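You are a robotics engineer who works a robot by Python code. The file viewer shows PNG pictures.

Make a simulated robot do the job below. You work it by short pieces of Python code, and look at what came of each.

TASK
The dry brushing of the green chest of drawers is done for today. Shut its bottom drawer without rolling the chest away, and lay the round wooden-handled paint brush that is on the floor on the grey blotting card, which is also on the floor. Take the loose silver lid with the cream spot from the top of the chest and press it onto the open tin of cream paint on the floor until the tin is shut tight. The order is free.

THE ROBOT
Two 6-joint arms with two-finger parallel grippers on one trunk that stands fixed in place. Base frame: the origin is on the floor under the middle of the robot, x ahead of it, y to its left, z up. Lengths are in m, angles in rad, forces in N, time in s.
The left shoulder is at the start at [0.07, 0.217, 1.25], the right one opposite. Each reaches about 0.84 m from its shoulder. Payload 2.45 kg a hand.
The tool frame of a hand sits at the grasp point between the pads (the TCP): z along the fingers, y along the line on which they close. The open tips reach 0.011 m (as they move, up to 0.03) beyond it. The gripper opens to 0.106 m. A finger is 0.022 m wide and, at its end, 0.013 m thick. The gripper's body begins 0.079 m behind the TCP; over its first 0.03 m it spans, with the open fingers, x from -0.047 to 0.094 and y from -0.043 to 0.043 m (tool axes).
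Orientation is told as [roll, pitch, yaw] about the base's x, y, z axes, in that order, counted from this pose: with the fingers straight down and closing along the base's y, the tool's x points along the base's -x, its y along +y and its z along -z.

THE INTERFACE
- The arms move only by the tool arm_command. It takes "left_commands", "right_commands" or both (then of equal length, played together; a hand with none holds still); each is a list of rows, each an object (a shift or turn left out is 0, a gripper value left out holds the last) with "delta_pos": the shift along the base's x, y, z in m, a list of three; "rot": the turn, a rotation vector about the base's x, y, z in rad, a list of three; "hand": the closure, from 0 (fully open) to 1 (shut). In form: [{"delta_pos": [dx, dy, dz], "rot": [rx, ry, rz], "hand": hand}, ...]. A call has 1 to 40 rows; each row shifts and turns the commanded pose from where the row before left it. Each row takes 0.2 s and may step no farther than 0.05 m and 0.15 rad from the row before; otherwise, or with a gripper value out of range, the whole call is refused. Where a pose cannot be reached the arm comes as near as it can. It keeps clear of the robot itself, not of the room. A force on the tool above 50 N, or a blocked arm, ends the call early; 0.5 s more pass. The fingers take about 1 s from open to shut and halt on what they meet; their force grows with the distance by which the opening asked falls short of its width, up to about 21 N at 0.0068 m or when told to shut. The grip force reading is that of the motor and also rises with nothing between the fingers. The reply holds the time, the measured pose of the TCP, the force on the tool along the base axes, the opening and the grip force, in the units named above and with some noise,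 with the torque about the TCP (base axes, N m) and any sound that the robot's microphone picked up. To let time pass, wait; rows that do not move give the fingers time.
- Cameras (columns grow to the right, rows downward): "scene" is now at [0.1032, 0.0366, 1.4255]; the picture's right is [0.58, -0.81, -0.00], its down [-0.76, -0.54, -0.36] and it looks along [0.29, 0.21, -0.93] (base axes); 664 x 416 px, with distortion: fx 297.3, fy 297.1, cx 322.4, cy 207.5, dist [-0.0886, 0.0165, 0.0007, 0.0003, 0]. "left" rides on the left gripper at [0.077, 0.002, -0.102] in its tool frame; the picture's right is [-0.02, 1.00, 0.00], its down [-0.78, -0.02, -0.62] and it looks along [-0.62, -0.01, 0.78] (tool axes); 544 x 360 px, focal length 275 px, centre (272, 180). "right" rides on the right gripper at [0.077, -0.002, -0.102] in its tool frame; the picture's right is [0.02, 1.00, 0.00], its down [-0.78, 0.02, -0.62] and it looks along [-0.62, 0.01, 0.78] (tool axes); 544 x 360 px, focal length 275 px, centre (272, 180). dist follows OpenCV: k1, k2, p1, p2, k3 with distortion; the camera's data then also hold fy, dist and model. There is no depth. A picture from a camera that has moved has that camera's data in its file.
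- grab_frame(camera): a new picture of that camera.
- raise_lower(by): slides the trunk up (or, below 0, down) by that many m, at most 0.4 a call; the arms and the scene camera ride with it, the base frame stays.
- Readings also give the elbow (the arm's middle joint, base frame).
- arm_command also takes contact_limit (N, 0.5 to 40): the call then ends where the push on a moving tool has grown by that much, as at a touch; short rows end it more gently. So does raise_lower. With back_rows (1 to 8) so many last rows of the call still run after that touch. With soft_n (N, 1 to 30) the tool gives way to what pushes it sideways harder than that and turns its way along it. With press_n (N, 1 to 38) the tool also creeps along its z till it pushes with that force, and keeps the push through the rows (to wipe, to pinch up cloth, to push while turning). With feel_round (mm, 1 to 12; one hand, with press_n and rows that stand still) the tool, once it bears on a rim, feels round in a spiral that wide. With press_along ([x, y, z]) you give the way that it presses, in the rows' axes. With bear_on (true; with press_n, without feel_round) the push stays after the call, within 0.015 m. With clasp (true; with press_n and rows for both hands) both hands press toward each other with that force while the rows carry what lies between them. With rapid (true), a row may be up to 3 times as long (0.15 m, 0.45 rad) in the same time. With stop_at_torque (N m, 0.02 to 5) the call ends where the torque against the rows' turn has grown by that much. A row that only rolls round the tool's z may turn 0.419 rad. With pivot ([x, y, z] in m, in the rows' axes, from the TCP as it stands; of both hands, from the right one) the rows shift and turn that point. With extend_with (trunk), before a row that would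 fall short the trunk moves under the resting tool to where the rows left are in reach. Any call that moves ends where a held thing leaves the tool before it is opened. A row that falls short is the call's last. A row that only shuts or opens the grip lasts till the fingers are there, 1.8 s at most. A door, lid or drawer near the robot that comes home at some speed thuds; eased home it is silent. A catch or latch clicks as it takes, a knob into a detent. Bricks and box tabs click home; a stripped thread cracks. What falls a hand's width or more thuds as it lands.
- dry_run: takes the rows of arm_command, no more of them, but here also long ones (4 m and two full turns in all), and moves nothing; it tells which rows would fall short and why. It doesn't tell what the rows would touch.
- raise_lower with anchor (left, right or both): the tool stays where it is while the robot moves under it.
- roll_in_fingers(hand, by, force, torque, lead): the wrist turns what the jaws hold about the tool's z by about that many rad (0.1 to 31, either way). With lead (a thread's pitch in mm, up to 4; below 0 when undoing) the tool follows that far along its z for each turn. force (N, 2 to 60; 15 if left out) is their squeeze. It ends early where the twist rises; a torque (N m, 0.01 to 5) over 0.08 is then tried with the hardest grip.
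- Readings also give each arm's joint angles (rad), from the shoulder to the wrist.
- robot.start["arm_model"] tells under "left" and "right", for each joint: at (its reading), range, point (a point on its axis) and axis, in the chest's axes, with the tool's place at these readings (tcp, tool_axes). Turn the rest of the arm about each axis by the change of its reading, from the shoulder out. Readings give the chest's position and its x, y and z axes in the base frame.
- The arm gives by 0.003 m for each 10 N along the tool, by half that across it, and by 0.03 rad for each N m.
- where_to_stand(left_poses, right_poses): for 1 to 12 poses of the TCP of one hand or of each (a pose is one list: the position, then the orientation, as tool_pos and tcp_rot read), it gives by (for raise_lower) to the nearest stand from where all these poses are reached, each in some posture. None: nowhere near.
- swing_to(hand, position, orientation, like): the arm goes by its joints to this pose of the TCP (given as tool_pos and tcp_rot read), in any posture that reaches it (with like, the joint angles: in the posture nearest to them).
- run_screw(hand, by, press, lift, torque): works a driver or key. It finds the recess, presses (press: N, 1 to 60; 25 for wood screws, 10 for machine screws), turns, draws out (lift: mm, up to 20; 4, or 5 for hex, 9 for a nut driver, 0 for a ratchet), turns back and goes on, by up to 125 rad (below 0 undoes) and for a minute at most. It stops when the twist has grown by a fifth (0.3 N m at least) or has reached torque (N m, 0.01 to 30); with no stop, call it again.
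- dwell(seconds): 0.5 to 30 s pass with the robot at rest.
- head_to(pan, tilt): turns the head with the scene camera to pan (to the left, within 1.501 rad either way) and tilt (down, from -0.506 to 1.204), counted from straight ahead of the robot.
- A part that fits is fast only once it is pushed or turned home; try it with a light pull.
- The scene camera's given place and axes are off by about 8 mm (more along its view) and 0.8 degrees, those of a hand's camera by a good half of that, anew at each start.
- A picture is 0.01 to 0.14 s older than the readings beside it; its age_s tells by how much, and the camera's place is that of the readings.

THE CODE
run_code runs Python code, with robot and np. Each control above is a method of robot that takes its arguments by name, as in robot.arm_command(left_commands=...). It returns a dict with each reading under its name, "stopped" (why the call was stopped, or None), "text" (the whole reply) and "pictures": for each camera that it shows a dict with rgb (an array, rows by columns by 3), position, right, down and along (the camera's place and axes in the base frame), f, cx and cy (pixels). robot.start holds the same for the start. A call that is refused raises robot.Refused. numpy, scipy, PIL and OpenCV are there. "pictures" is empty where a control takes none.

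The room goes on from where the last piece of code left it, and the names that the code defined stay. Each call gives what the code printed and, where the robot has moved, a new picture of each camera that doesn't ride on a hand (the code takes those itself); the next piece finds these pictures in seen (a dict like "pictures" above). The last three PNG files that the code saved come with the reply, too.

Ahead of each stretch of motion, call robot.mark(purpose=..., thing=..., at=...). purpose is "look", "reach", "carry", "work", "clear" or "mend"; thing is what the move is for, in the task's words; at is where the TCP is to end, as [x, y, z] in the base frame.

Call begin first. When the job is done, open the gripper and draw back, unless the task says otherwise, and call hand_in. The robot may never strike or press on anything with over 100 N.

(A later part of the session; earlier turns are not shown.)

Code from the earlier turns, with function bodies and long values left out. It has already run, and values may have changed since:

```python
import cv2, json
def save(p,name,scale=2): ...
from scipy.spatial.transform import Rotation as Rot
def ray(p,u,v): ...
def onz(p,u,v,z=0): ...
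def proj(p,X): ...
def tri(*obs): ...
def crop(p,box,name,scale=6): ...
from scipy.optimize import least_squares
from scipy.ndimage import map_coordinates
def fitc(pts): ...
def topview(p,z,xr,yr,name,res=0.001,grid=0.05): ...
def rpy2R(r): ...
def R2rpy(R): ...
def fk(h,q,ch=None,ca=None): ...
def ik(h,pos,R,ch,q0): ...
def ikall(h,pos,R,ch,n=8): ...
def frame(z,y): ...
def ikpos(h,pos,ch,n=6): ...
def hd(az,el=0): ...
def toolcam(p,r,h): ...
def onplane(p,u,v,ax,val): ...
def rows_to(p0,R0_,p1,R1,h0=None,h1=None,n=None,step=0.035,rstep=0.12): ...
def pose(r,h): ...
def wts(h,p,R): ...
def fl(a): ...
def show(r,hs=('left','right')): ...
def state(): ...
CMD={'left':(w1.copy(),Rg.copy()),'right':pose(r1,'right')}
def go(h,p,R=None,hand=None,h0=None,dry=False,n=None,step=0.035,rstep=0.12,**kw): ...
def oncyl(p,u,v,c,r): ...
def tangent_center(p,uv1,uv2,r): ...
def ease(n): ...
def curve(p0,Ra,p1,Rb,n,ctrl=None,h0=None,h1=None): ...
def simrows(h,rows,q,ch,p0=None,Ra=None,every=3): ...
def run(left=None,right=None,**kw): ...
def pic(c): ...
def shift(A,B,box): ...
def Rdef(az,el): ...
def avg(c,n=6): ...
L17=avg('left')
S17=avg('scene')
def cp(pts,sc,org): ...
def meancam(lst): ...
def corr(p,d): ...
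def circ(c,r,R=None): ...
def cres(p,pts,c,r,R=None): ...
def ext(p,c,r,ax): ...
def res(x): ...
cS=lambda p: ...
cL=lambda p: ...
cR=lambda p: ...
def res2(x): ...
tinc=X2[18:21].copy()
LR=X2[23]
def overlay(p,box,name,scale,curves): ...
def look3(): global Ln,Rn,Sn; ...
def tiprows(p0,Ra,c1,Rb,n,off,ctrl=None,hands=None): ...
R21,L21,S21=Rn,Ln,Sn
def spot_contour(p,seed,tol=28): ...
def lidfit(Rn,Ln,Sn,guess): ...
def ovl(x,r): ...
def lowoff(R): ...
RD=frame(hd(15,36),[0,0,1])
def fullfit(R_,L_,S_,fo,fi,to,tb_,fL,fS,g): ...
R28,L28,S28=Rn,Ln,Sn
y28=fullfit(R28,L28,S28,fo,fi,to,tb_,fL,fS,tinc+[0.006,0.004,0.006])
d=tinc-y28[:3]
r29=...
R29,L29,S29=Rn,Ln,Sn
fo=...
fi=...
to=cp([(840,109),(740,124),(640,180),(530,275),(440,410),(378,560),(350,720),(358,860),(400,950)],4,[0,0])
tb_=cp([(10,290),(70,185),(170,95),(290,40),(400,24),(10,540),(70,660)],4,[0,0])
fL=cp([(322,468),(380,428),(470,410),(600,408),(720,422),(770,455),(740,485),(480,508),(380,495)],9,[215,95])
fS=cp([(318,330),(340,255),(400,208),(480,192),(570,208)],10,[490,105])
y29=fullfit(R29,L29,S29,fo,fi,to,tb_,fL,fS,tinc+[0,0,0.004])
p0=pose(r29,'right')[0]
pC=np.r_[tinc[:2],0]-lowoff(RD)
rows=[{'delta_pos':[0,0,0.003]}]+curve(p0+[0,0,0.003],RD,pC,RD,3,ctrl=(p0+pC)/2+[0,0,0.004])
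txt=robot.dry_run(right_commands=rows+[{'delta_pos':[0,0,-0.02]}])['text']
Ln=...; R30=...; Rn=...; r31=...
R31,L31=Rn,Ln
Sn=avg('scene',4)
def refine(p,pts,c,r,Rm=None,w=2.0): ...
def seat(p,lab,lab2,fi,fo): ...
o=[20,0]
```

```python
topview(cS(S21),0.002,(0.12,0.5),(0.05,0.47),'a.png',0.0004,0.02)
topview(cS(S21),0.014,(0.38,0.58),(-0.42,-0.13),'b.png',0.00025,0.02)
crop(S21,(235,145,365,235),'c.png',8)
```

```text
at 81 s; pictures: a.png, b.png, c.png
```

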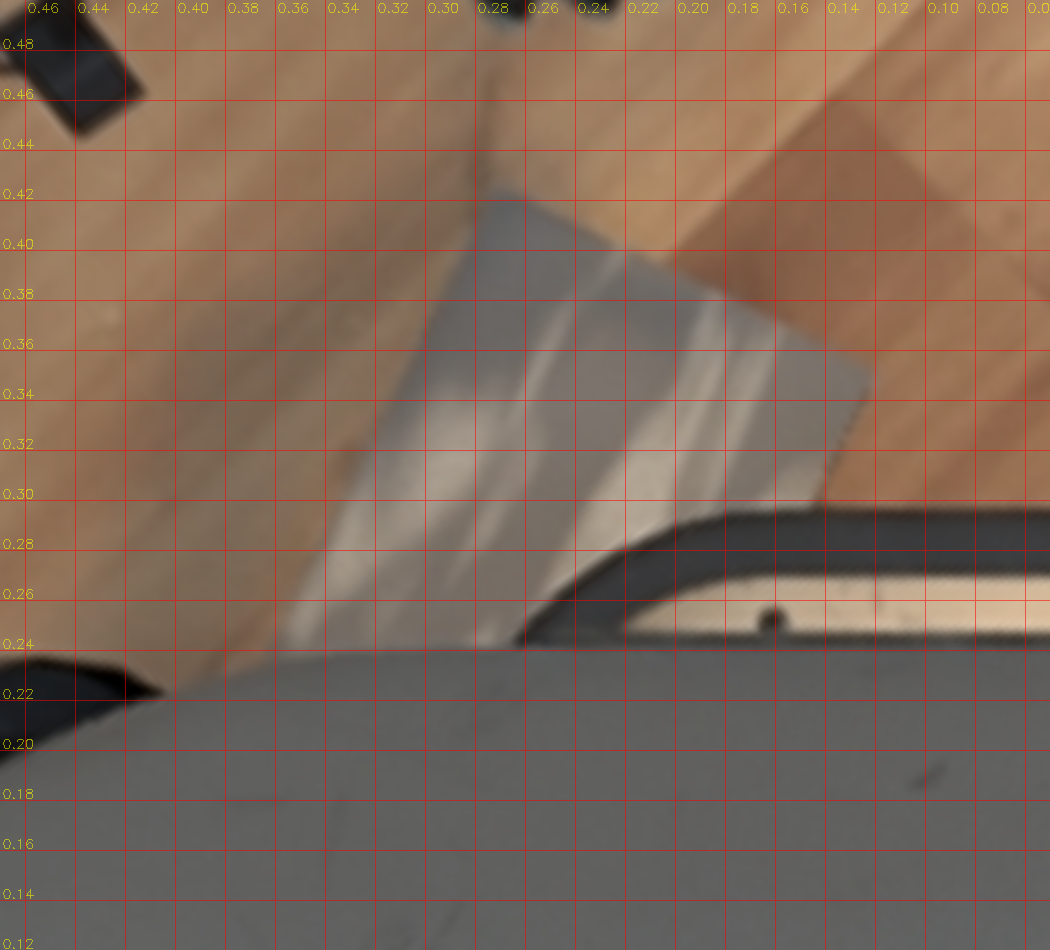

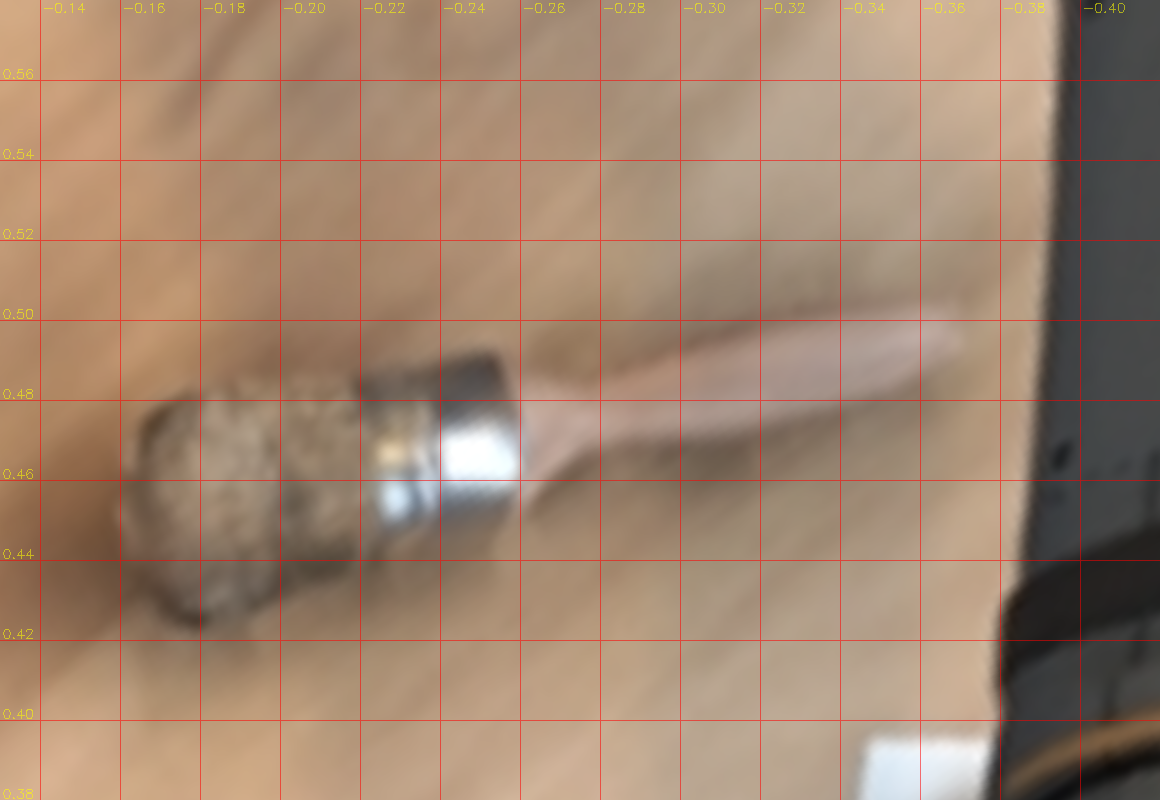

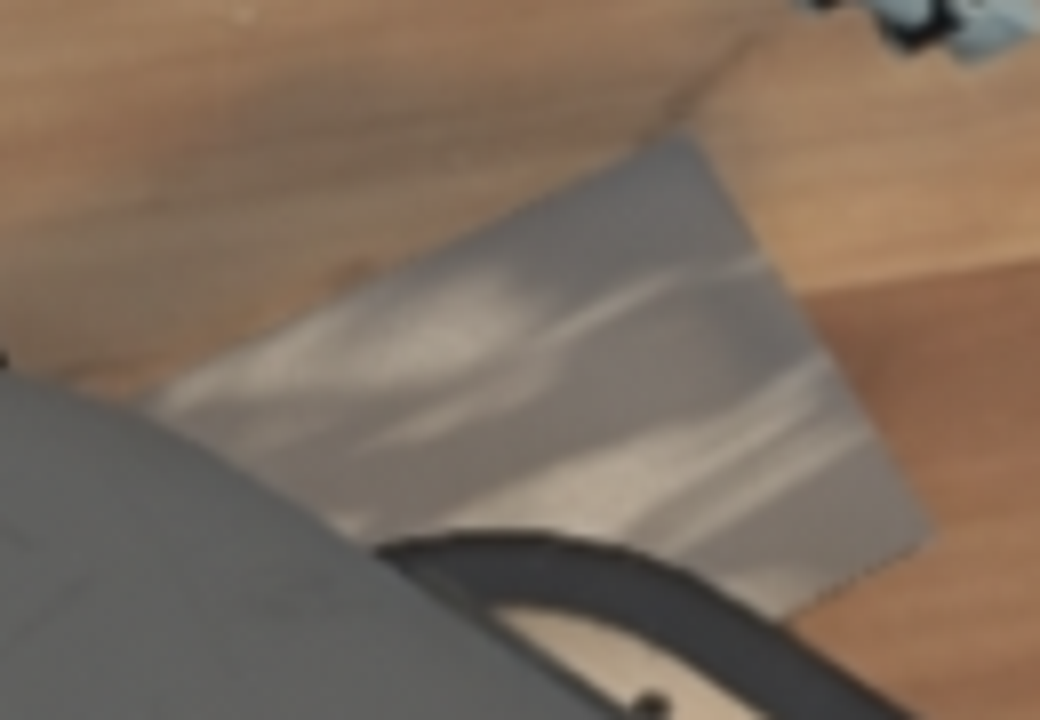

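```python
BAZ=103.5
RB=frame(hd(BAZ,58),hd(BAZ-90));print(RB[:,0])
gc=np.array([0.4855,-0.317,0.0145]);GO=np.array([-0.001,0,0.0222])
pB=gc-RB@GO;print(pB,'lowest',(pB+RB@np.array([-0.011,0,0.0295]))[2])
p0=pose(r31,'right')[0];CMD['right']=(p0,RD)
robot.mark(purpose='clear',thing='silver lid',at=fl(p0+[-0.012,-0.015,0.035]))
rows=[{'delta_pos':[0,0,0.006]},{'delta_pos':[0,0,0.009]},{'delta_pos':[-0.003,-0.005,0.013]},{'delta_pos':[-0.008,-0.012,0.012]}]
txt=robot.dry_run(right_commands=rows)['text'];print(txt)
if txt.startswith('every'):
    r32=robot.arm_command(right_commands=rows);show(r32,('right',));CMD['right']=(pose(r32,'right')[0],pose(r32,'right')[1])
    Rn=avg('right',4);Ln=avg('left',4);Sn=avg('scene',4);save(Rn,'a.png');crop(Ln,(215,95,335,190),'b.png',9)
    pBpre=pB+[0,0,0.05]-0.012*hd(BAZ)
    rowsB=curve(*CMD['right'],pBpre,RB,16,ctrl=[0.62,-0.35,0.19],h0=1.0,h1=0.48)
    simrows('right',rowsB,r32['right_joint angles'],r32['chest position'])
    print(robot.dry_run(right_commands=rowsB+rows_to(pBpre,RB,pB,RB))['text'])
```

```text
[-0.198   0.8246  0.5299]
[ 0.488  -0.3276  0.0339] lowest 0.003010056255726045
every row is in reach
t 82.3 stopped None
right [0.7472, -0.2221, 0.1314] [0.937, 0.004, -1.311] F [0.1, -0.8, 0.4] T [0.0, 0.0, 0.0] w 0.0 17.7 q [0.585, 0.101, 0.0, 0.955, 0.506, -0.67, 1.044]
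0 [ 0.738 -0.231  0.135] [ 0.58  0.12  0.    0.99  0.52 -0.74  1.06] 0.0 el [ 0.253 -0.255  0.299] wr [ 0.574 -0.28   0.27 ]
3 [ 0.695 -0.268  0.148] [ 0.52  0.25  0.    1.15  0.62 -1.04  1.13] 0.0 el [ 0.237 -0.291  0.296] wr [ 0.559 -0.329  0.305]
6 [ 0.639 -0.305  0.152] [ 0.5   0.39  0.    1.22  0.78 -1.32  1.17] 0.0 el [ 0.225 -0.33   0.303] wr [ 0.544 -0.383  0.33 ]
9 [ 0.58  -0.33   0.138] [ 0.48  0.48  0.    1.19  0.9  -1.55  1.18] 0.0 el [ 0.216 -0.355  0.311] wr [ 0.532 -0.423  0.328]
12 [ 0.527 -0.34   0.11 ] [ 0.47  0.5   0.    1.1   0.95 -1.7   1.16] 0.0 el [ 0.211 -0.362  0.311] wr [ 0.524 -0.445  0.3  ]
15 [ 0.491 -0.339  0.084] [ 0.46  0.49  0.    1.01  0.94 -1.78  1.12] 0.0 el [ 0.21  -0.358  0.309] wr [ 0.518 -0.451  0.268]
right hand would fall short: row 1 (row 1: the arm would meet the robot's body; short by 0.008 m and 0.017 rad; another posture of the arm reaches the last pose; with extend_with the robot looks for a place from which the rows are in reach)
at 82 s; pictures: scene, a.png, b.png
```

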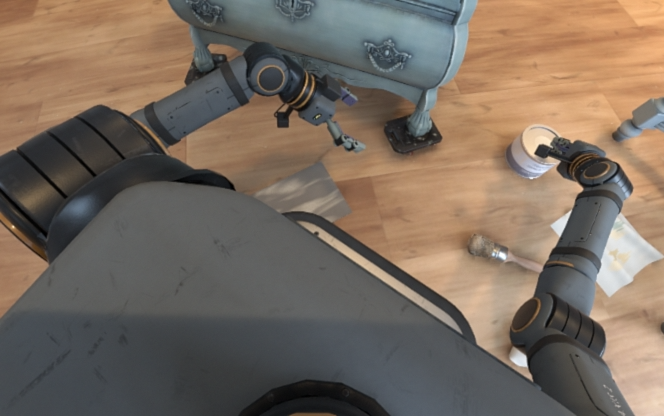

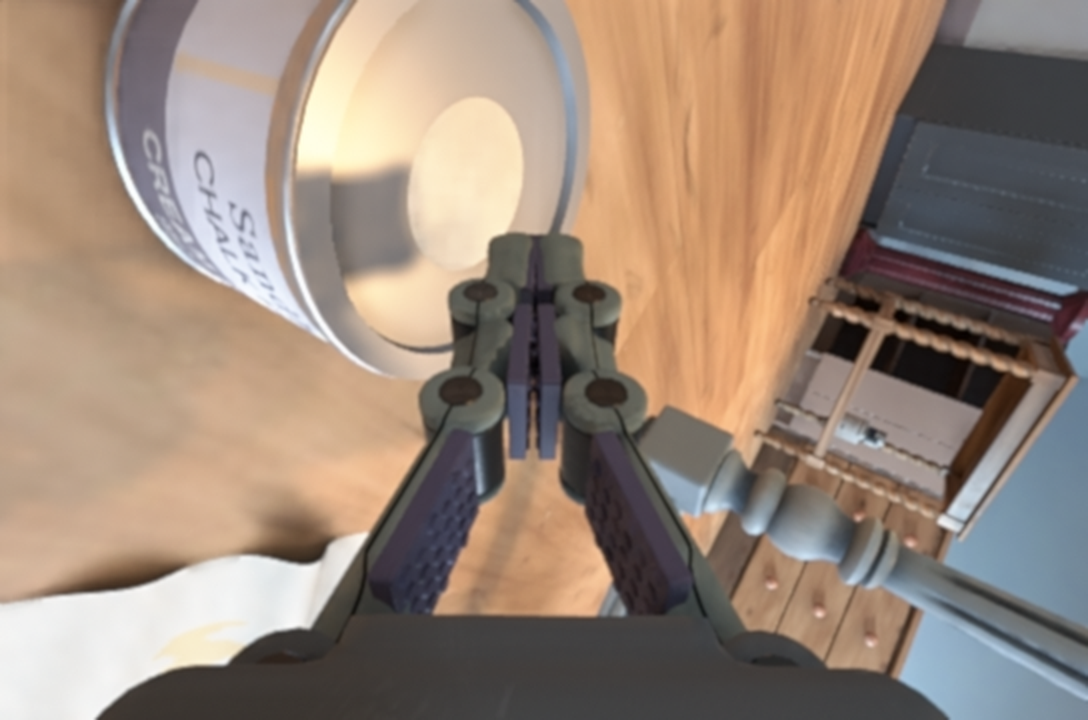

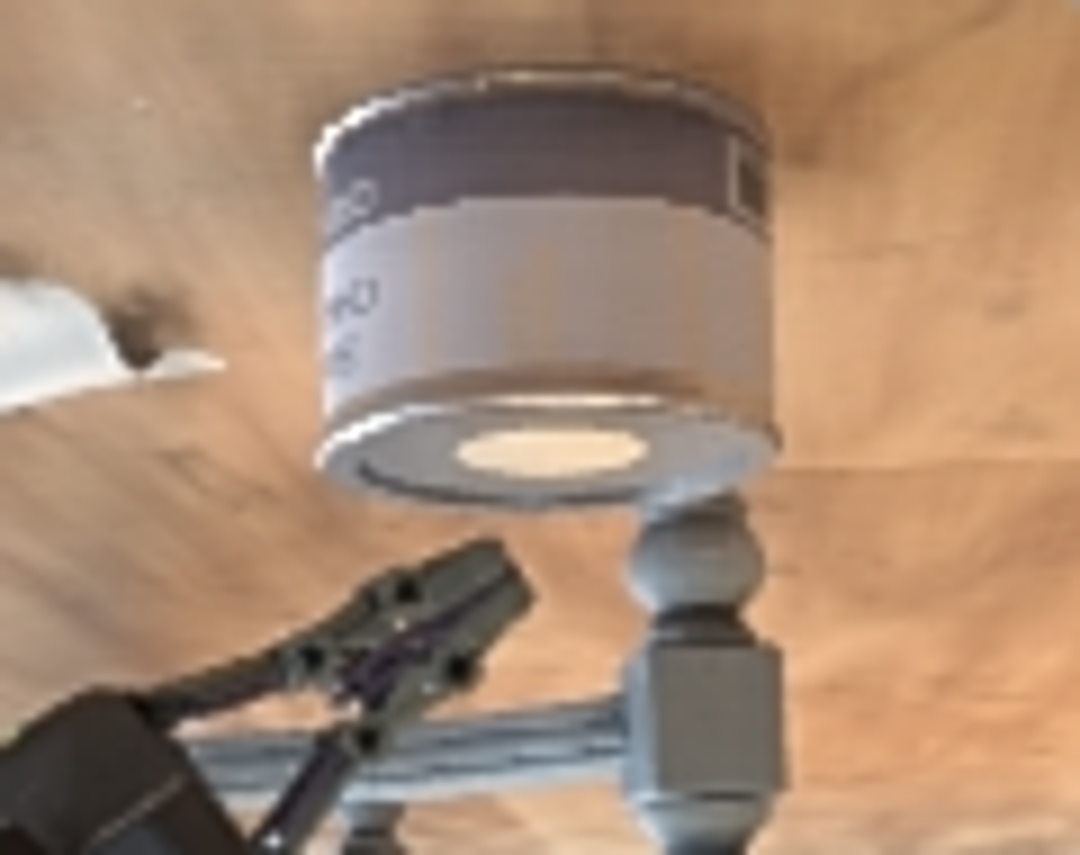

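```python
R32,L32,S32=Rn,Ln,Sn
print({k:v for k,v in r32.items() if k not in robot.start});print(robot.dry_run(right_commands=[{}])['text'])
for ctrl in [[0.68,-0.37,0.18],[0.72,-0.37,0.17],[0.75,-0.37,0.16]]:
    rowsB=curve(*CMD['right'],pBpre,RB,16,ctrl=ctrl,h0=1.0,h1=0.48)
    txt=robot.dry_run(right_commands=rowsB+rows_to(pBpre,RB,pB,RB))['text'];print(ctrl,txt)
    if txt.startswith('every'): break
if txt.startswith('every'):
    robot.mark(purpose='reach',thing='paint brush',at=fl(pB))
    r33=run(right=rowsB);R33=avg('right',3);L33=avg('left',3);save(R33,'a.png');save(L33,'b.png')
```

```text
{"right joints allow a turn about the tool's z of": [1.92, -4.014]}
every row is in reach
[0.68, -0.37, 0.18] every row is in reach
t 86.1 stopped None
right [0.4909, -0.3401, 0.0829] [0.009, 0.556, -1.329] F [-0.7, -0.6, -0.2] T [0.01, -0.03, -0.01] w 0.0557 0.2 q [0.44, 0.506, 0.0, 1.037, 0.956, -1.778, 1.126]
{"right joints allow a turn about the tool's z of": [1.745, -4.014]}
at 86 s; pictures: scene, a.png, b.png
```

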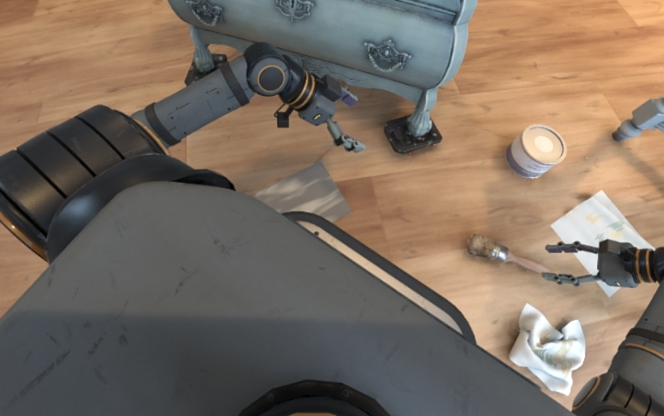

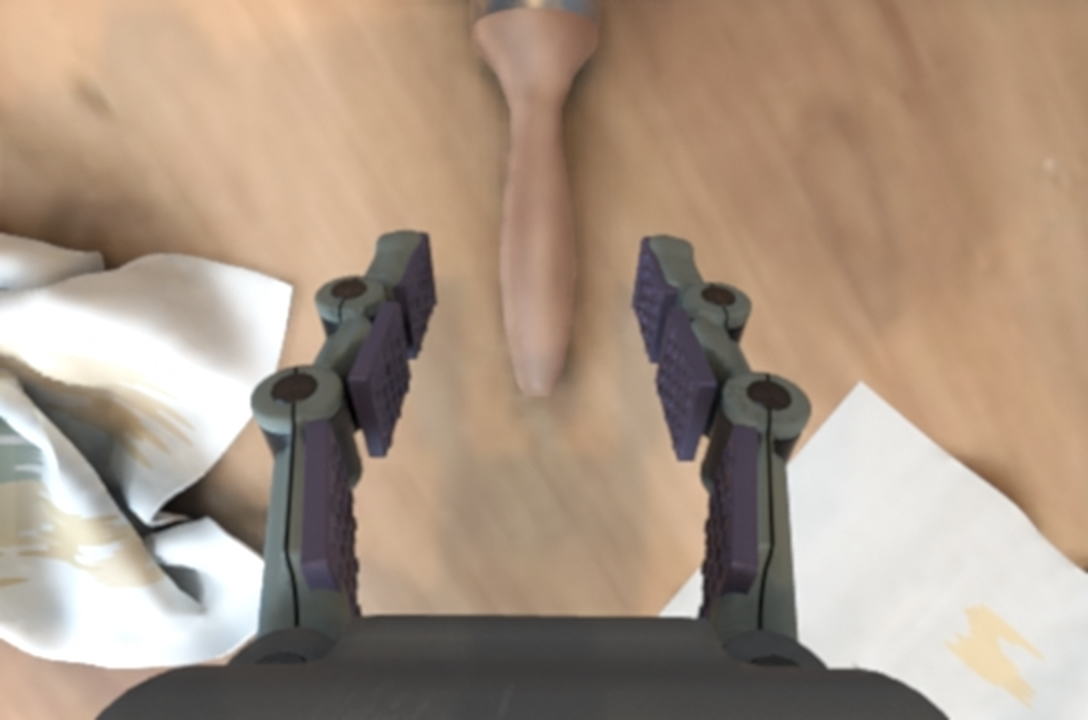

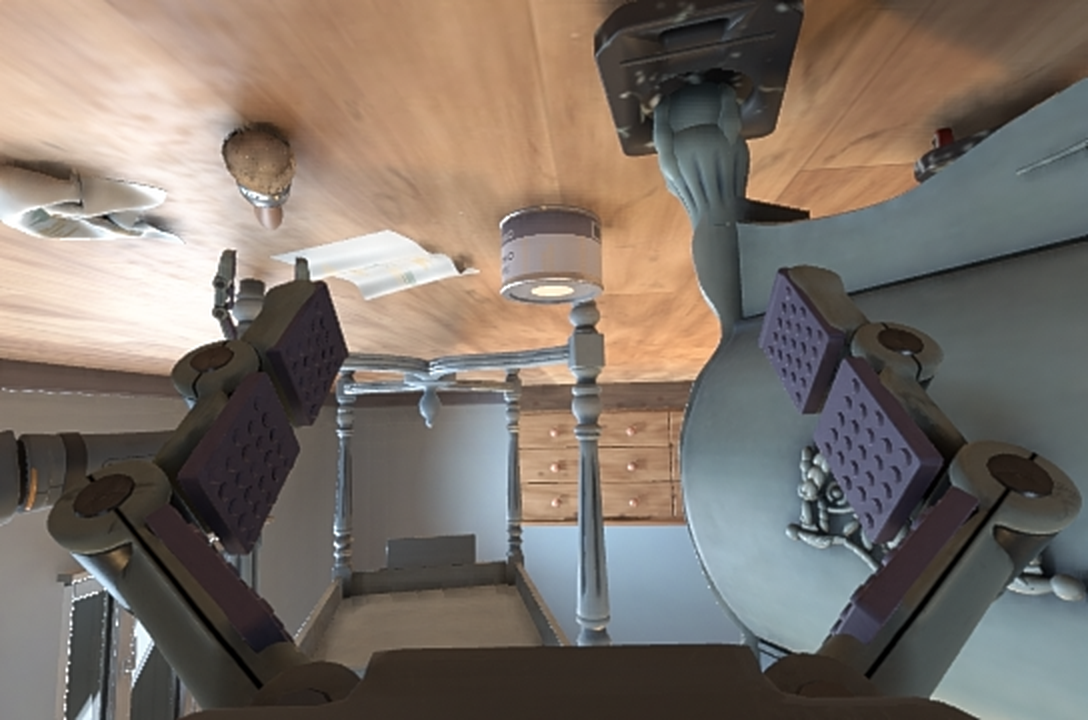

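```python
p=cR(R33)
print('end',tri((p,268,196),(cS(S21),550.5,271.5),(cL(L17),*cp((505,745),11,[90,45]))))
print('neck',tri((p,268,55),(cS(S17),*cp((425,385),7,[455,205]))))
for v,(a,b) in [(20,(236.5,299)),(55,(255,282)),(100,(252,286)),(135,(250,288)),(170,(253,285))]:
    A,B=onz(p,a,v,0.016),onz(p,b,v,0.016);print(v,(A+B)/2,np.linalg.norm(A-B))
print(proj(p,gc))
```

```text
end (array([ 0.5   , -0.3704,  0.0118]), [0.0024, 0.0021, 0.0022])
neck (array([ 0.4718, -0.277 ,  0.0235]), [0.0019, 0.0019])
20 [ 0.4669 -0.2516  0.016 ] 0.04232287834222891
55 [ 0.4731 -0.2733  0.016 ] 0.018557291692068274
100 [ 0.481  -0.3023  0.016 ] 0.023825788824718433
135 [ 0.4872 -0.3258  0.016 ] 0.027038851198190952
170 [ 0.4935 -0.3499  0.016 ] 0.02312583103345131
[[269.8611 122.4492]]
at 86 s; pictures: none, as the robot has not moved
```

```python
pB2=pB+[-0.0005,0,0.0015]
CMD['right']=(pose(r33,'right')[0],RB)
rows=curve(*CMD['right'],pB2,RB,5,h0=0.48,h1=0.58)+[{'hand':1.0}]
r34=run(right=rows);R34=pic('right');save(R34,'a.png')
if 0.018<r34['right_grip_width']<0.032:
    robot.mark(purpose='carry',thing='paint brush',at=[0.46,-0.06,0.22])
    r35=run(right=[{'delta_pos':[0,0,0.008]},{'delta_pos':[0,0,0.012]},{'delta_pos':[0,0,0.01]}]);R35=pic('right');L35=pic('left');save(R35,'b.png');crop(L35,(60,30,220,170),'c.png',6)
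```

```text
t 88.3 stopped None
right [0.4885, -0.3286, 0.0352] [0.004, 0.563, -1.332] F [0.7, -0.2, 0.6] T [0.03, 0.03, 0.01] w 0.0262 21.8 q [0.463, 0.442, 0.0, 0.883, 0.885, -1.682, 1.038]
{"right joints allow a turn about the tool's z of": [1.92, -4.014]}
t 89.5 stopped None
right [0.4871, -0.3281, 0.066] [0.004, 0.554, -1.332] F [-0.6, 0.0, 0.1] T [-0.01, -0.01, 0.07] w 0.0262 20.5 q [0.422, 0.475, 0.0, 1.028, 0.93, -1.751, 1.122]
{"right joints allow a turn about the tool's z of": [1.745, -4.014]}
at 90 s; pictures: scene, a.png, b.png, c.png
```

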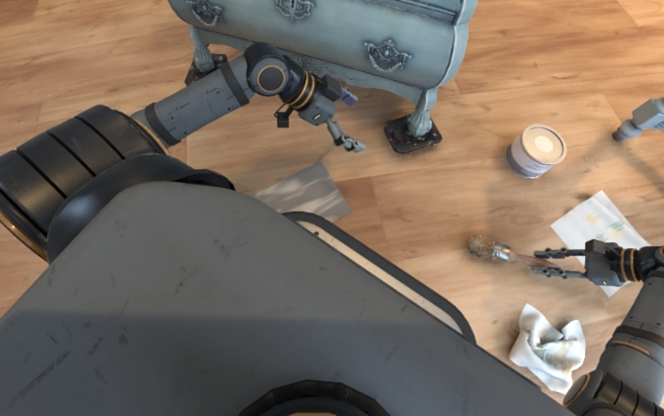

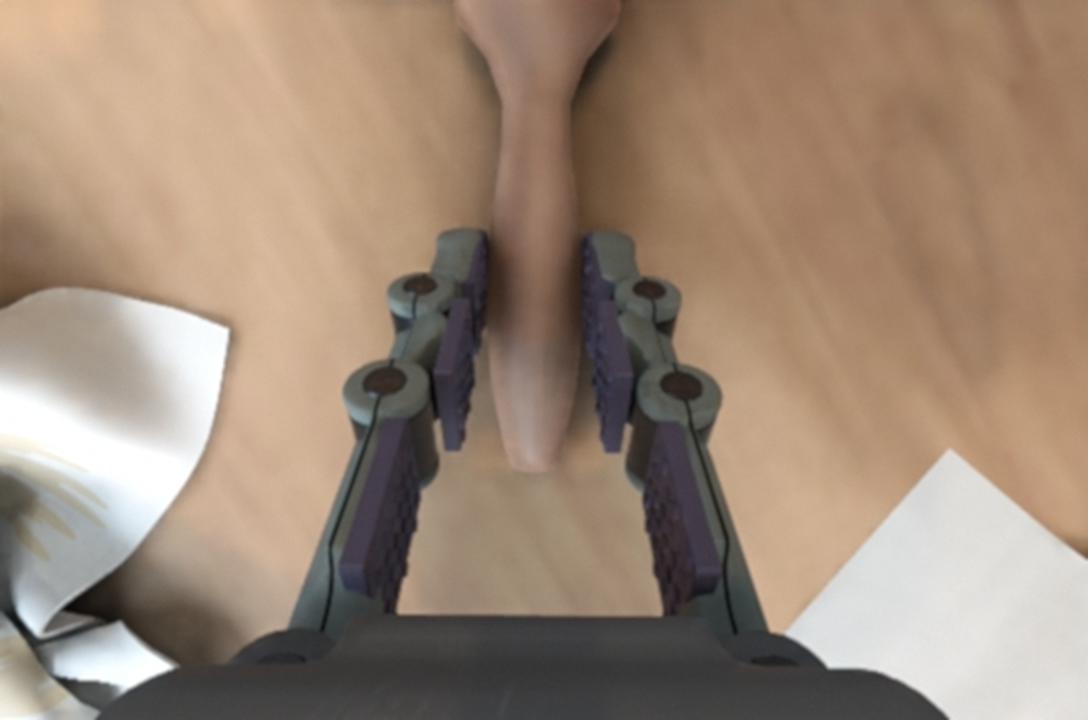

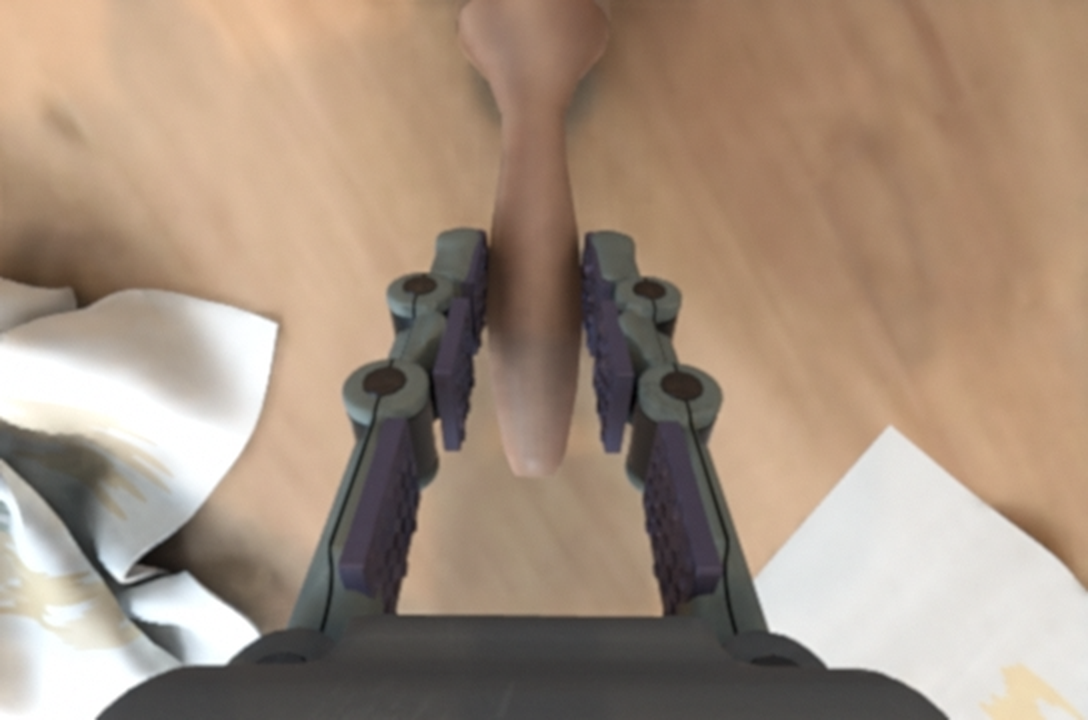

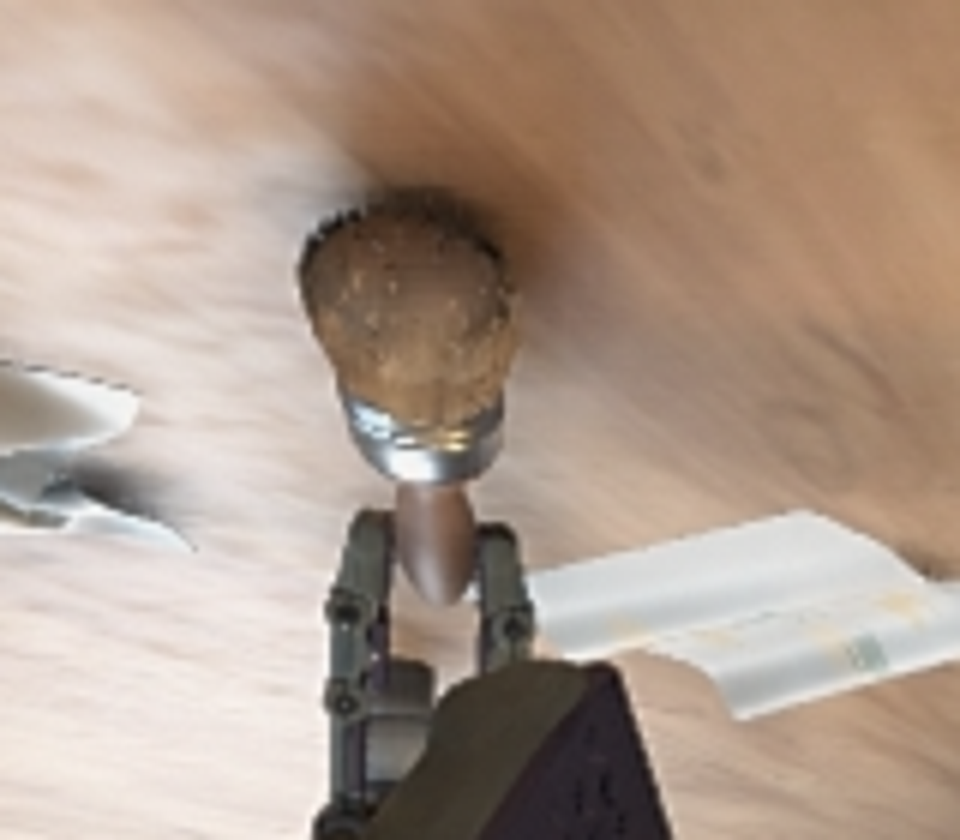

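```python
p0=CMD['right'][0];bd=hd(BAZ)
p1=p0+0.125*bd+[0,0,0.145]
rows=curve(p0,RB,p1,RB,11,ctrl=p0+0.02*bd+[0,0,0.11])
txt=robot.dry_run(right_commands=rows)['text'];print(txt)
simrows('right',rows,r35['right_joint angles'],r35['chest position'])
if txt.startswith('every'):
    r36=run(right=rows);R36=pic('right');L36=pic('left');S36=pic('scene');save(R36,'a.png');save(L36,'b.png')
```

```text
right hand would fall short: row 11 (row 11: joint 5 at its end (1 is at the shoulder); short by 0.014 m and 0.017 rad; the last pose is in reach with the trunk moved by 0.05 m; with extend_with the robot looks for a place from which the rows are in reach)
0 [ 0.487 -0.325  0.078] [ 0.43  0.47  0.    1.06  0.93 -1.77  1.15] 0.0 el [ 0.204 -0.353  0.302] wr [ 0.514 -0.437  0.262]
3 [ 0.482 -0.306  0.13 ] [ 0.38  0.5   0.    1.29  1.01 -1.87  1.32] 0.0 el [ 0.191 -0.361  0.299] wr [ 0.509 -0.417  0.314]
6 [ 0.472 -0.265  0.179] [ 0.34  0.48  0.    1.52  1.06 -1.96  1.52] 0.0 el [ 0.184 -0.356  0.293] wr [ 0.499 -0.377  0.363]
9 [ 0.461 -0.217  0.206] [ 0.31  0.41  0.    1.69  1.05 -2.01  1.66] 0.0036 el [ 0.179 -0.336  0.28 ] wr [ 0.484 -0.332  0.389]
10 [ 0.458 -0.206  0.21 ] [ 0.3   0.39  0.    1.73  1.04 -2.01  1.69] 0.006 el [ 0.177 -0.331  0.276] wr [ 0.479 -0.322  0.392]
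at 90 s; pictures: scene
```

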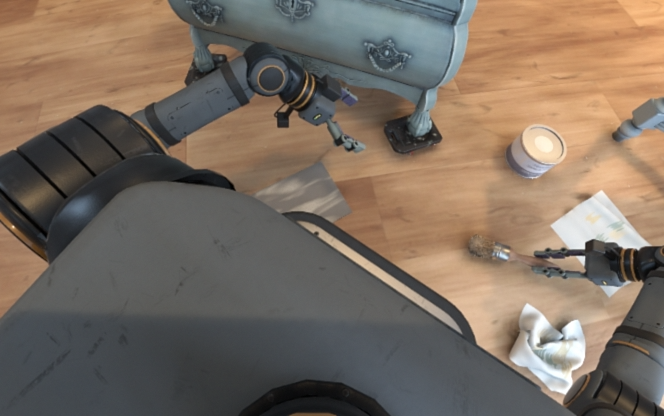

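```python
RB2=frame(hd(BAZ-12,55),hd(BAZ-12-90))
p1=p0+0.105*bd+[0.005,0,0.125]
rows=curve(p0,RB,p1,RB2,10,ctrl=p0+0.02*bd+[0,0,0.10])
txt=robot.dry_run(right_commands=rows)['text'];print(txt)
if txt.startswith('every'):
    r36=run(right=rows);R36=pic('right');L36=pic('left');S36=pic('scene');save(R36,'a.png');save(L36,'b.png')
```

```text
every row is in reach
t 92.2 stopped None
right [0.4693, -0.2239, 0.1911] [0.007, 0.61, -1.54] F [0.3, 0.8, -0.3] T [-0.11, -0.02, 0.0] w 0.0262 20.9 q [0.234, 0.49, 0.0, 1.714, 1.145, -1.833, 1.813]
{"right joints allow a turn about the tool's z of": [1.047, -4.712]}
at 92 s; pictures: scene, a.png, b.png
```

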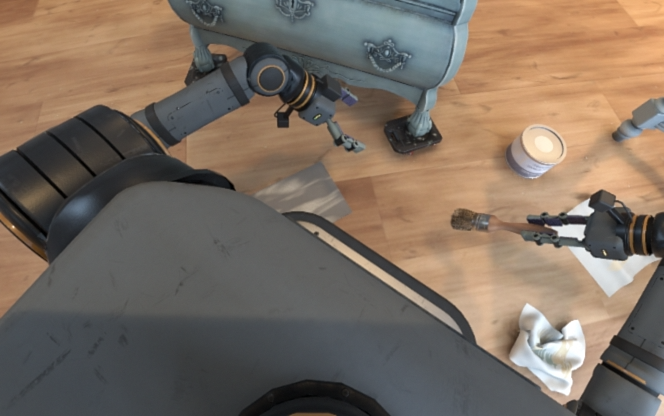

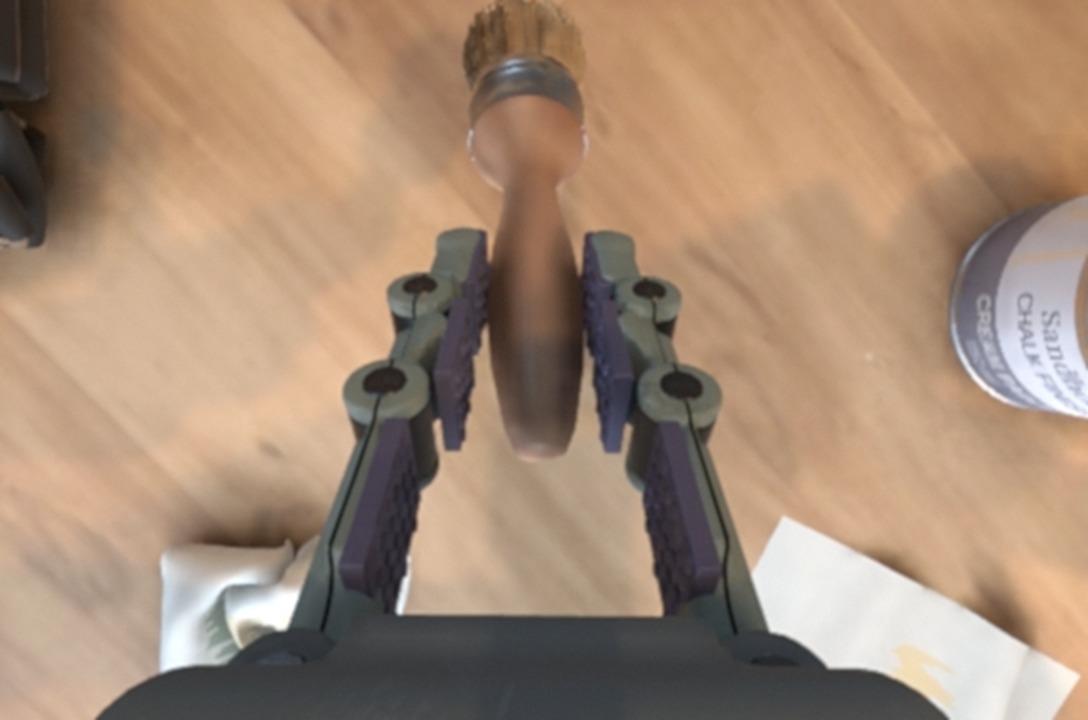

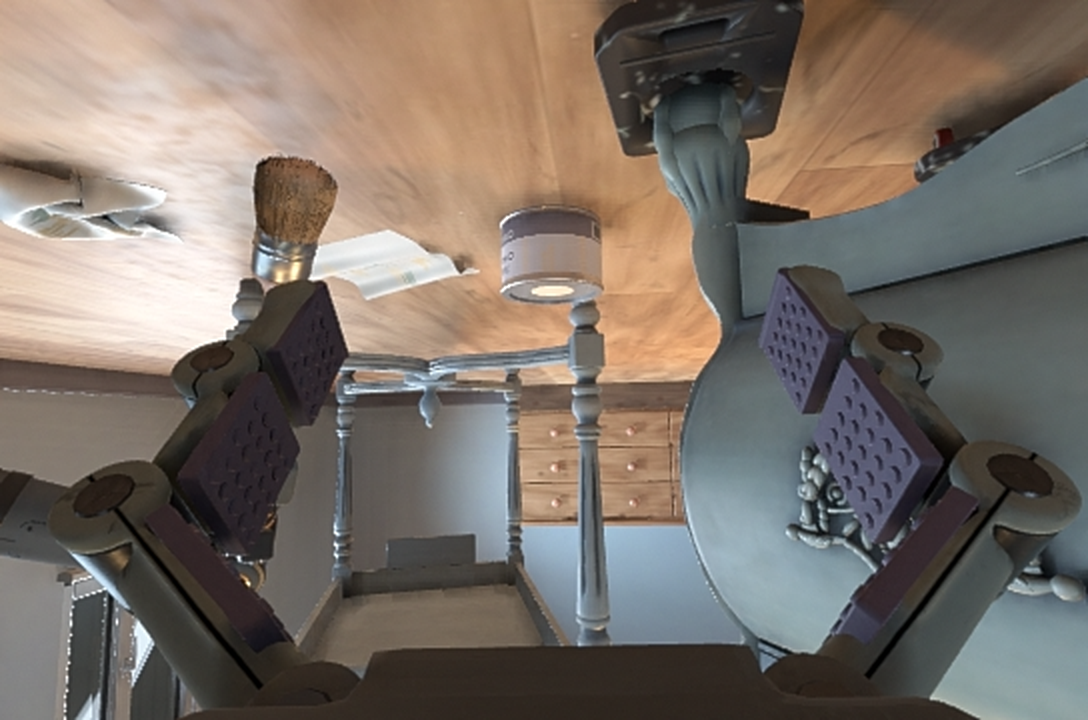

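```python
T,R=pose(r36,'right')
e1=tri((cS(S36),455,219),(cL(L36),148,88),(cR(R36),262,20));print(e1,R.T@(e1[0]-T))
e2=tri((cS(S36),491.5,222.5),(cR(R36),263.5,71));print(e2,R.T@(e2[0]-T))
piv=T+R@np.array([-0.005,0,0.02]);a=e1[0]-piv;print(np.linalg.norm(a),np.degrees(np.arcsin(-a[2]/np.linalg.norm(a))));a=e2[0]-piv;print(np.linalg.norm(a),np.degrees(np.arcsin(-a[2]/np.linalg.norm(a))))
crop(S36,(440,190,580,260),'a.png',8)
RH=frame(hd(95,50),hd(5));pRH=np.array([0.45,-0.085,0.225])
ferH=pRH+RH@np.array([-0.005,0,0.02])+0.088*hd(95,45);print(ferH)
RLH=Rdef(-85,25);pLH=ferH-0.012*RLH[:,2]
RLP=Rdef(-26,70);pLP=np.array([0.256,0.260,0.024])-0.012*RLP[:,2]
for up in [0.1,0.15,0.2]:
    ch=np.array(r36['chest position'])+[0,0,up]
    for h,p,Rm in [('right',pRH,RH),('left',pLH-0.07*RLH[:,2],RLH),('left',pLH,RLH),('left',pLP,RLP)]:
        q,e=ik(h,p,Rm,ch,r36[h+'_joint angles']);print(up,h,q.round(2),round(e,3),fk(h,q,ch)[2][3])
print(robot.where_to_stand(left_poses=[fl(list(p)+list(R2rpy(Rm))) for p,Rm in [(pLH,RLH),(pLP,RLP)]],right_poses=[fl(list(pRH)+list(R2rpy(RH)))])['text'])
```

```text
(array([ 0.4566, -0.0967,  0.0662]), [0.0033, 0.002, 0.0015]) [ 0.033  -0.01    0.1754]
(array([ 0.4623, -0.1577,  0.1221]), [0.0003, 0.0003]) [ 0.0149 -0.0056  0.0945]
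0.1602753087389215 41.252706851458626
0.07736660652938311 39.998053359909086
[ 0.4438 -0.014   0.1442]
0.1 right [ 0.16  0.02  0.    1.66  0.74 -1.81  1.67] 0.0 [ 0.1422 -0.2241  0.3415]
0.1 left [ 0.02  0.11  0.    1.44  1.25 -1.46 -1.64] 0.0 [0.103  0.2479 0.3357]
0.1 left [ 0.07 -0.06  0.    1.3   1.1  -1.39 -1.72] 0.0 [0.1162 0.199  0.3363]
0.1 left [-0.72  0.35  0.    1.87  0.45 -0.81 -0.44] 0.0 [-0.0944  0.3167  0.4003]
0.15 right [ 0.14  0.02  0.    1.52  0.72 -1.7   1.56] 0.0 [ 0.1384 -0.2233  0.3906]
0.15 left [ 0.07  0.09  0.    1.22  1.26 -1.41 -1.8 ] 0.0 [0.1184 0.2429 0.3875]
0.15 left [ 0.14 -0.05  0.    1.04  1.15 -1.31 -1.89] 0.0 [0.1387 0.2015 0.3908]
0.15 left [-0.62  0.27  0.    1.65  0.47 -0.72 -0.57] 0.0 [-0.076   0.2933  0.43  ]
0.2 right [ 0.16  0.02  0.    1.35  0.71 -1.58  1.46] 0.0 [ 0.1423 -0.2226  0.4415]
0.2 left [ 0.17  0.08  0.    0.92  1.28 -1.35 -1.99] 0.0 [0.1469 0.2387 0.4436]
0.2 left [ 0.3  -0.04  0.    0.64  1.23 -1.22 -2.12] 0.0 [0.1833 0.2036 0.4556]
0.2 left [-0.51  0.21  0.    1.4   0.52 -0.61 -0.71] 0.0 [-0.0487  0.277   0.462 ]
by: None
at 92 s; pictures: scene, a.png
```

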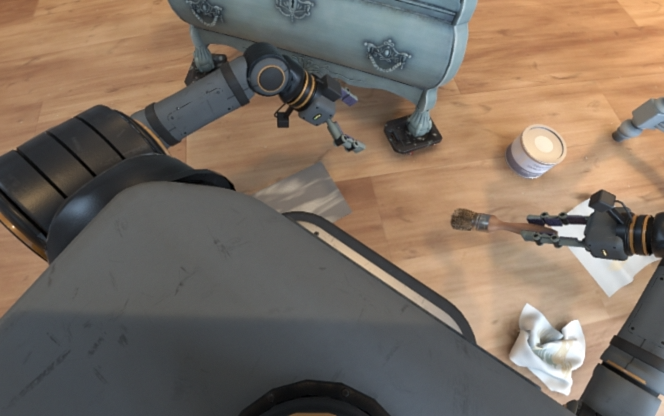

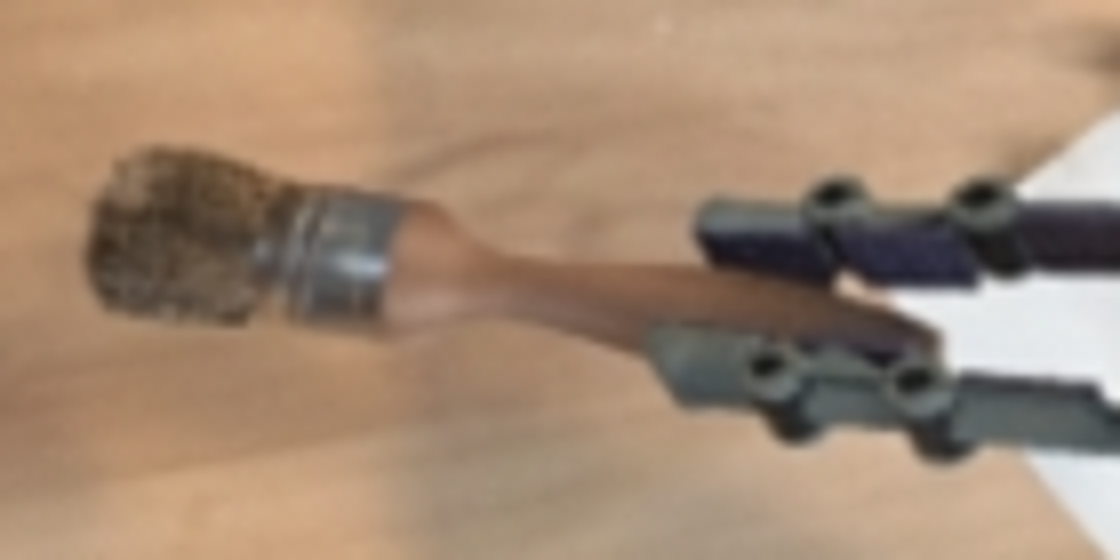

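```python
print(wts('left',pLH,RLH),wts('right',pRH,RH))
for az in [-26,-40]:
  for el in [70,80,90,100]:
    Rm=Rdef(az,el);o=[]
    for c in [[0.256,0.260],[0.265,0.275],[0.275,0.27]]:
        pp_=np.array(c+[0.024])-0.012*Rm[:,2];o.append(wts('left',pp_,Rm))
    print(az,el,o)
```

```text
by: None by: 0.1
-26 70 ['by: None', 'by: 0.0', 'by: None']
-26 80 ['by: None', 'by: None', 'by: None']
-26 90 ['by: None', 'by: None', 'by: 0.0']
-26 100 ['by: None', 'by: None', 'by: 0.0']
-40 70 ['by: None', 'by: 0.0', 'by: 0.0']
-40 80 ['by: None', 'by: 0.0', 'by: 0.0']
-40 90 ['by: None', 'by: 0.0', 'by: None']
-40 100 ['by: None', 'by: None', 'by: None']
at 92 s; pictures: scene
```

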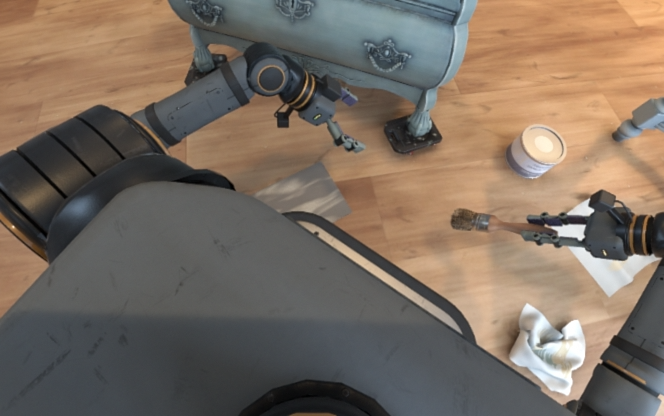

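```python
def P6(p,Rm): return fl(list(p)+list(R2rpy(Rm)))
for pR_ in [[0.45,-0.085,0.27],[0.47,-0.085,0.30],[0.50,-0.085,0.25]]:
  for azl in [-85,-75]:
    RH=frame(hd(azl+176.5,50),hd(azl+86.5))
    ferH=np.array(pR_)+RH@np.array([-0.005,0,0.02])+0.097*hd(azl+180,42)
    RLH=Rdef(azl,32);pLH=ferH-0.012*RLH[:,2]
    o=[robot.where_to_stand(left_poses=[P6(pLH,RLH),P6(pLH-0.07*RLH[:,2],RLH)],right_poses=[P6(pR_,RH)])['text']]
    for c,az in [([0.265,0.28],-28),([0.27,0.285],-33)]:
        Rm=Rdef(az,76);o.append(robot.where_to_stand(left_poses=[P6(pLH,RLH),P6(np.array(c+[0.024])-0.012*Rm[:,2],Rm)],right_poses=[P6(pR_,RH)])['text'])
    print(pR_,azl,pLH,o)
```

```text
[0.45, -0.085, 0.27] -85 [0.4426 0.006  0.1929] ['by: 0.1', 'by: 0.1', 'by: 0.1']
[0.45, -0.085, 0.27] -75 [0.4269 0.0033 0.1929] ['by: 0.1', 'by: 0.1', 'by: 0.1']
[0.47, -0.085, 0.3] -85 [0.4626 0.006  0.2229] ['by: 0.1', 'by: 0.1', 'by: 0.1']
[0.47, -0.085, 0.3] -75 [0.4469 0.0033 0.2229] ['by: 0.2', 'by: 0.2', 'by: 0.2']
[0.5, -0.085, 0.25] -85 [0.4926 0.006  0.1729] ['by: 0.1', 'by: 0.1', 'by: 0.1']
[0.5, -0.085, 0.25] -75 [0.4769 0.0033 0.1729] ['by: 0.1', 'by: 0.1', 'by: 0.1']
at 92 s; pictures: scene
```

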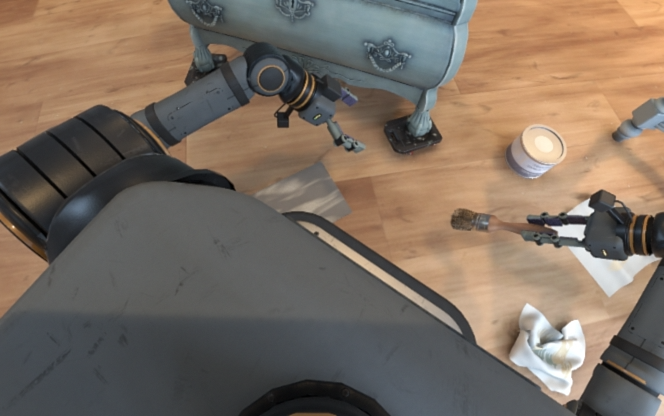

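```python
azl=-85;pRH=np.array([0.47,-0.085,0.30]);RH=frame(hd(azl+176.5,52),hd(azl+86.5))
robot.mark(purpose='carry',thing='paint brush',at=fl(pRH))
r37=robot.raise_lower(by=0.11,anchor='left');show(r37)
for h in CMD: CMD[h]=pose(r37,h)
R37=pic('right');print(shift(R36,R37,(232,28,295,95)))
ferH=pRH+RH@np.array([-0.005,0,0.02])+0.097*hd(azl+180,44)
RLH=Rdef(azl,32);pLH=ferH-0.012*RLH[:,2];pLpre=pLH-0.075*RLH[:,2]
rl=curve(*CMD['left'],pLpre,RLH,10,h0=0,h1=0.25);rr=curve(*CMD['right'],pRH,RH,10)
txt=robot.dry_run(left_commands=rl+rows_to(pLpre,RLH,pLH,RLH,n=3),right_commands=rr+[{}]*3)['text'];print(txt)
if txt.startswith('every') and r37['right_grip_width']>0.02:
    r38=run(rl,rr);R38=pic('right');L38=pic('left');S38=pic('scene');save(R38,'a.png');save(L38,'b.png');crop(S38,(330,100,560,250),'c.png',5)
```

```text
t 94.5 stopped None
left [0.4409, 0.1944, 0.2193] [-0.003, -0.786, -0.869] F [0.0, -0.1, 0.0] T [-0.02, -0.03, 0.03] w 0.1058 0.0 q [-0.304, 0.504, 0.0, 1.976, 1.026, -1.035, -0.819]
right [0.4682, -0.225, 0.2995] [0.006, 0.612, -1.544] F [0.4, -0.4, -0.7] T [-0.03, -0.03, 0.02] w 0.0262 20.8 q [0.23, 0.492, 0.0, 1.714, 1.148, -1.831, 1.813]
(0.0, 0.25, 0.95)
every row is in reach
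t 97.1 stopped None
left [0.4552, 0.0669, 0.2583] [0.0, -1.012, -1.482] F [0.1, 0.5, 0.5] T [-0.01, -0.01, 0.0] w 0.0793 0.1 q [0.054, 0.119, 0.0, 1.702, 1.124, -1.58, -1.363]
right [0.4717, -0.0858, 0.3017] [0.002, 0.658, -1.544] F [-1.0, 0.6, -1.4] T [-0.05, -0.02, 0.0] w 0.0262 20.7 q [0.244, 0.007, 0.0, 1.787, 0.723, -1.941, 1.845]
{"left joints allow a turn about the tool's z of": [1.571, -4.363], "right joints allow a turn about the tool's z of": [1.047, -4.712]}
at 97 s; pictures: scene, a.png, b.png, c.png
```

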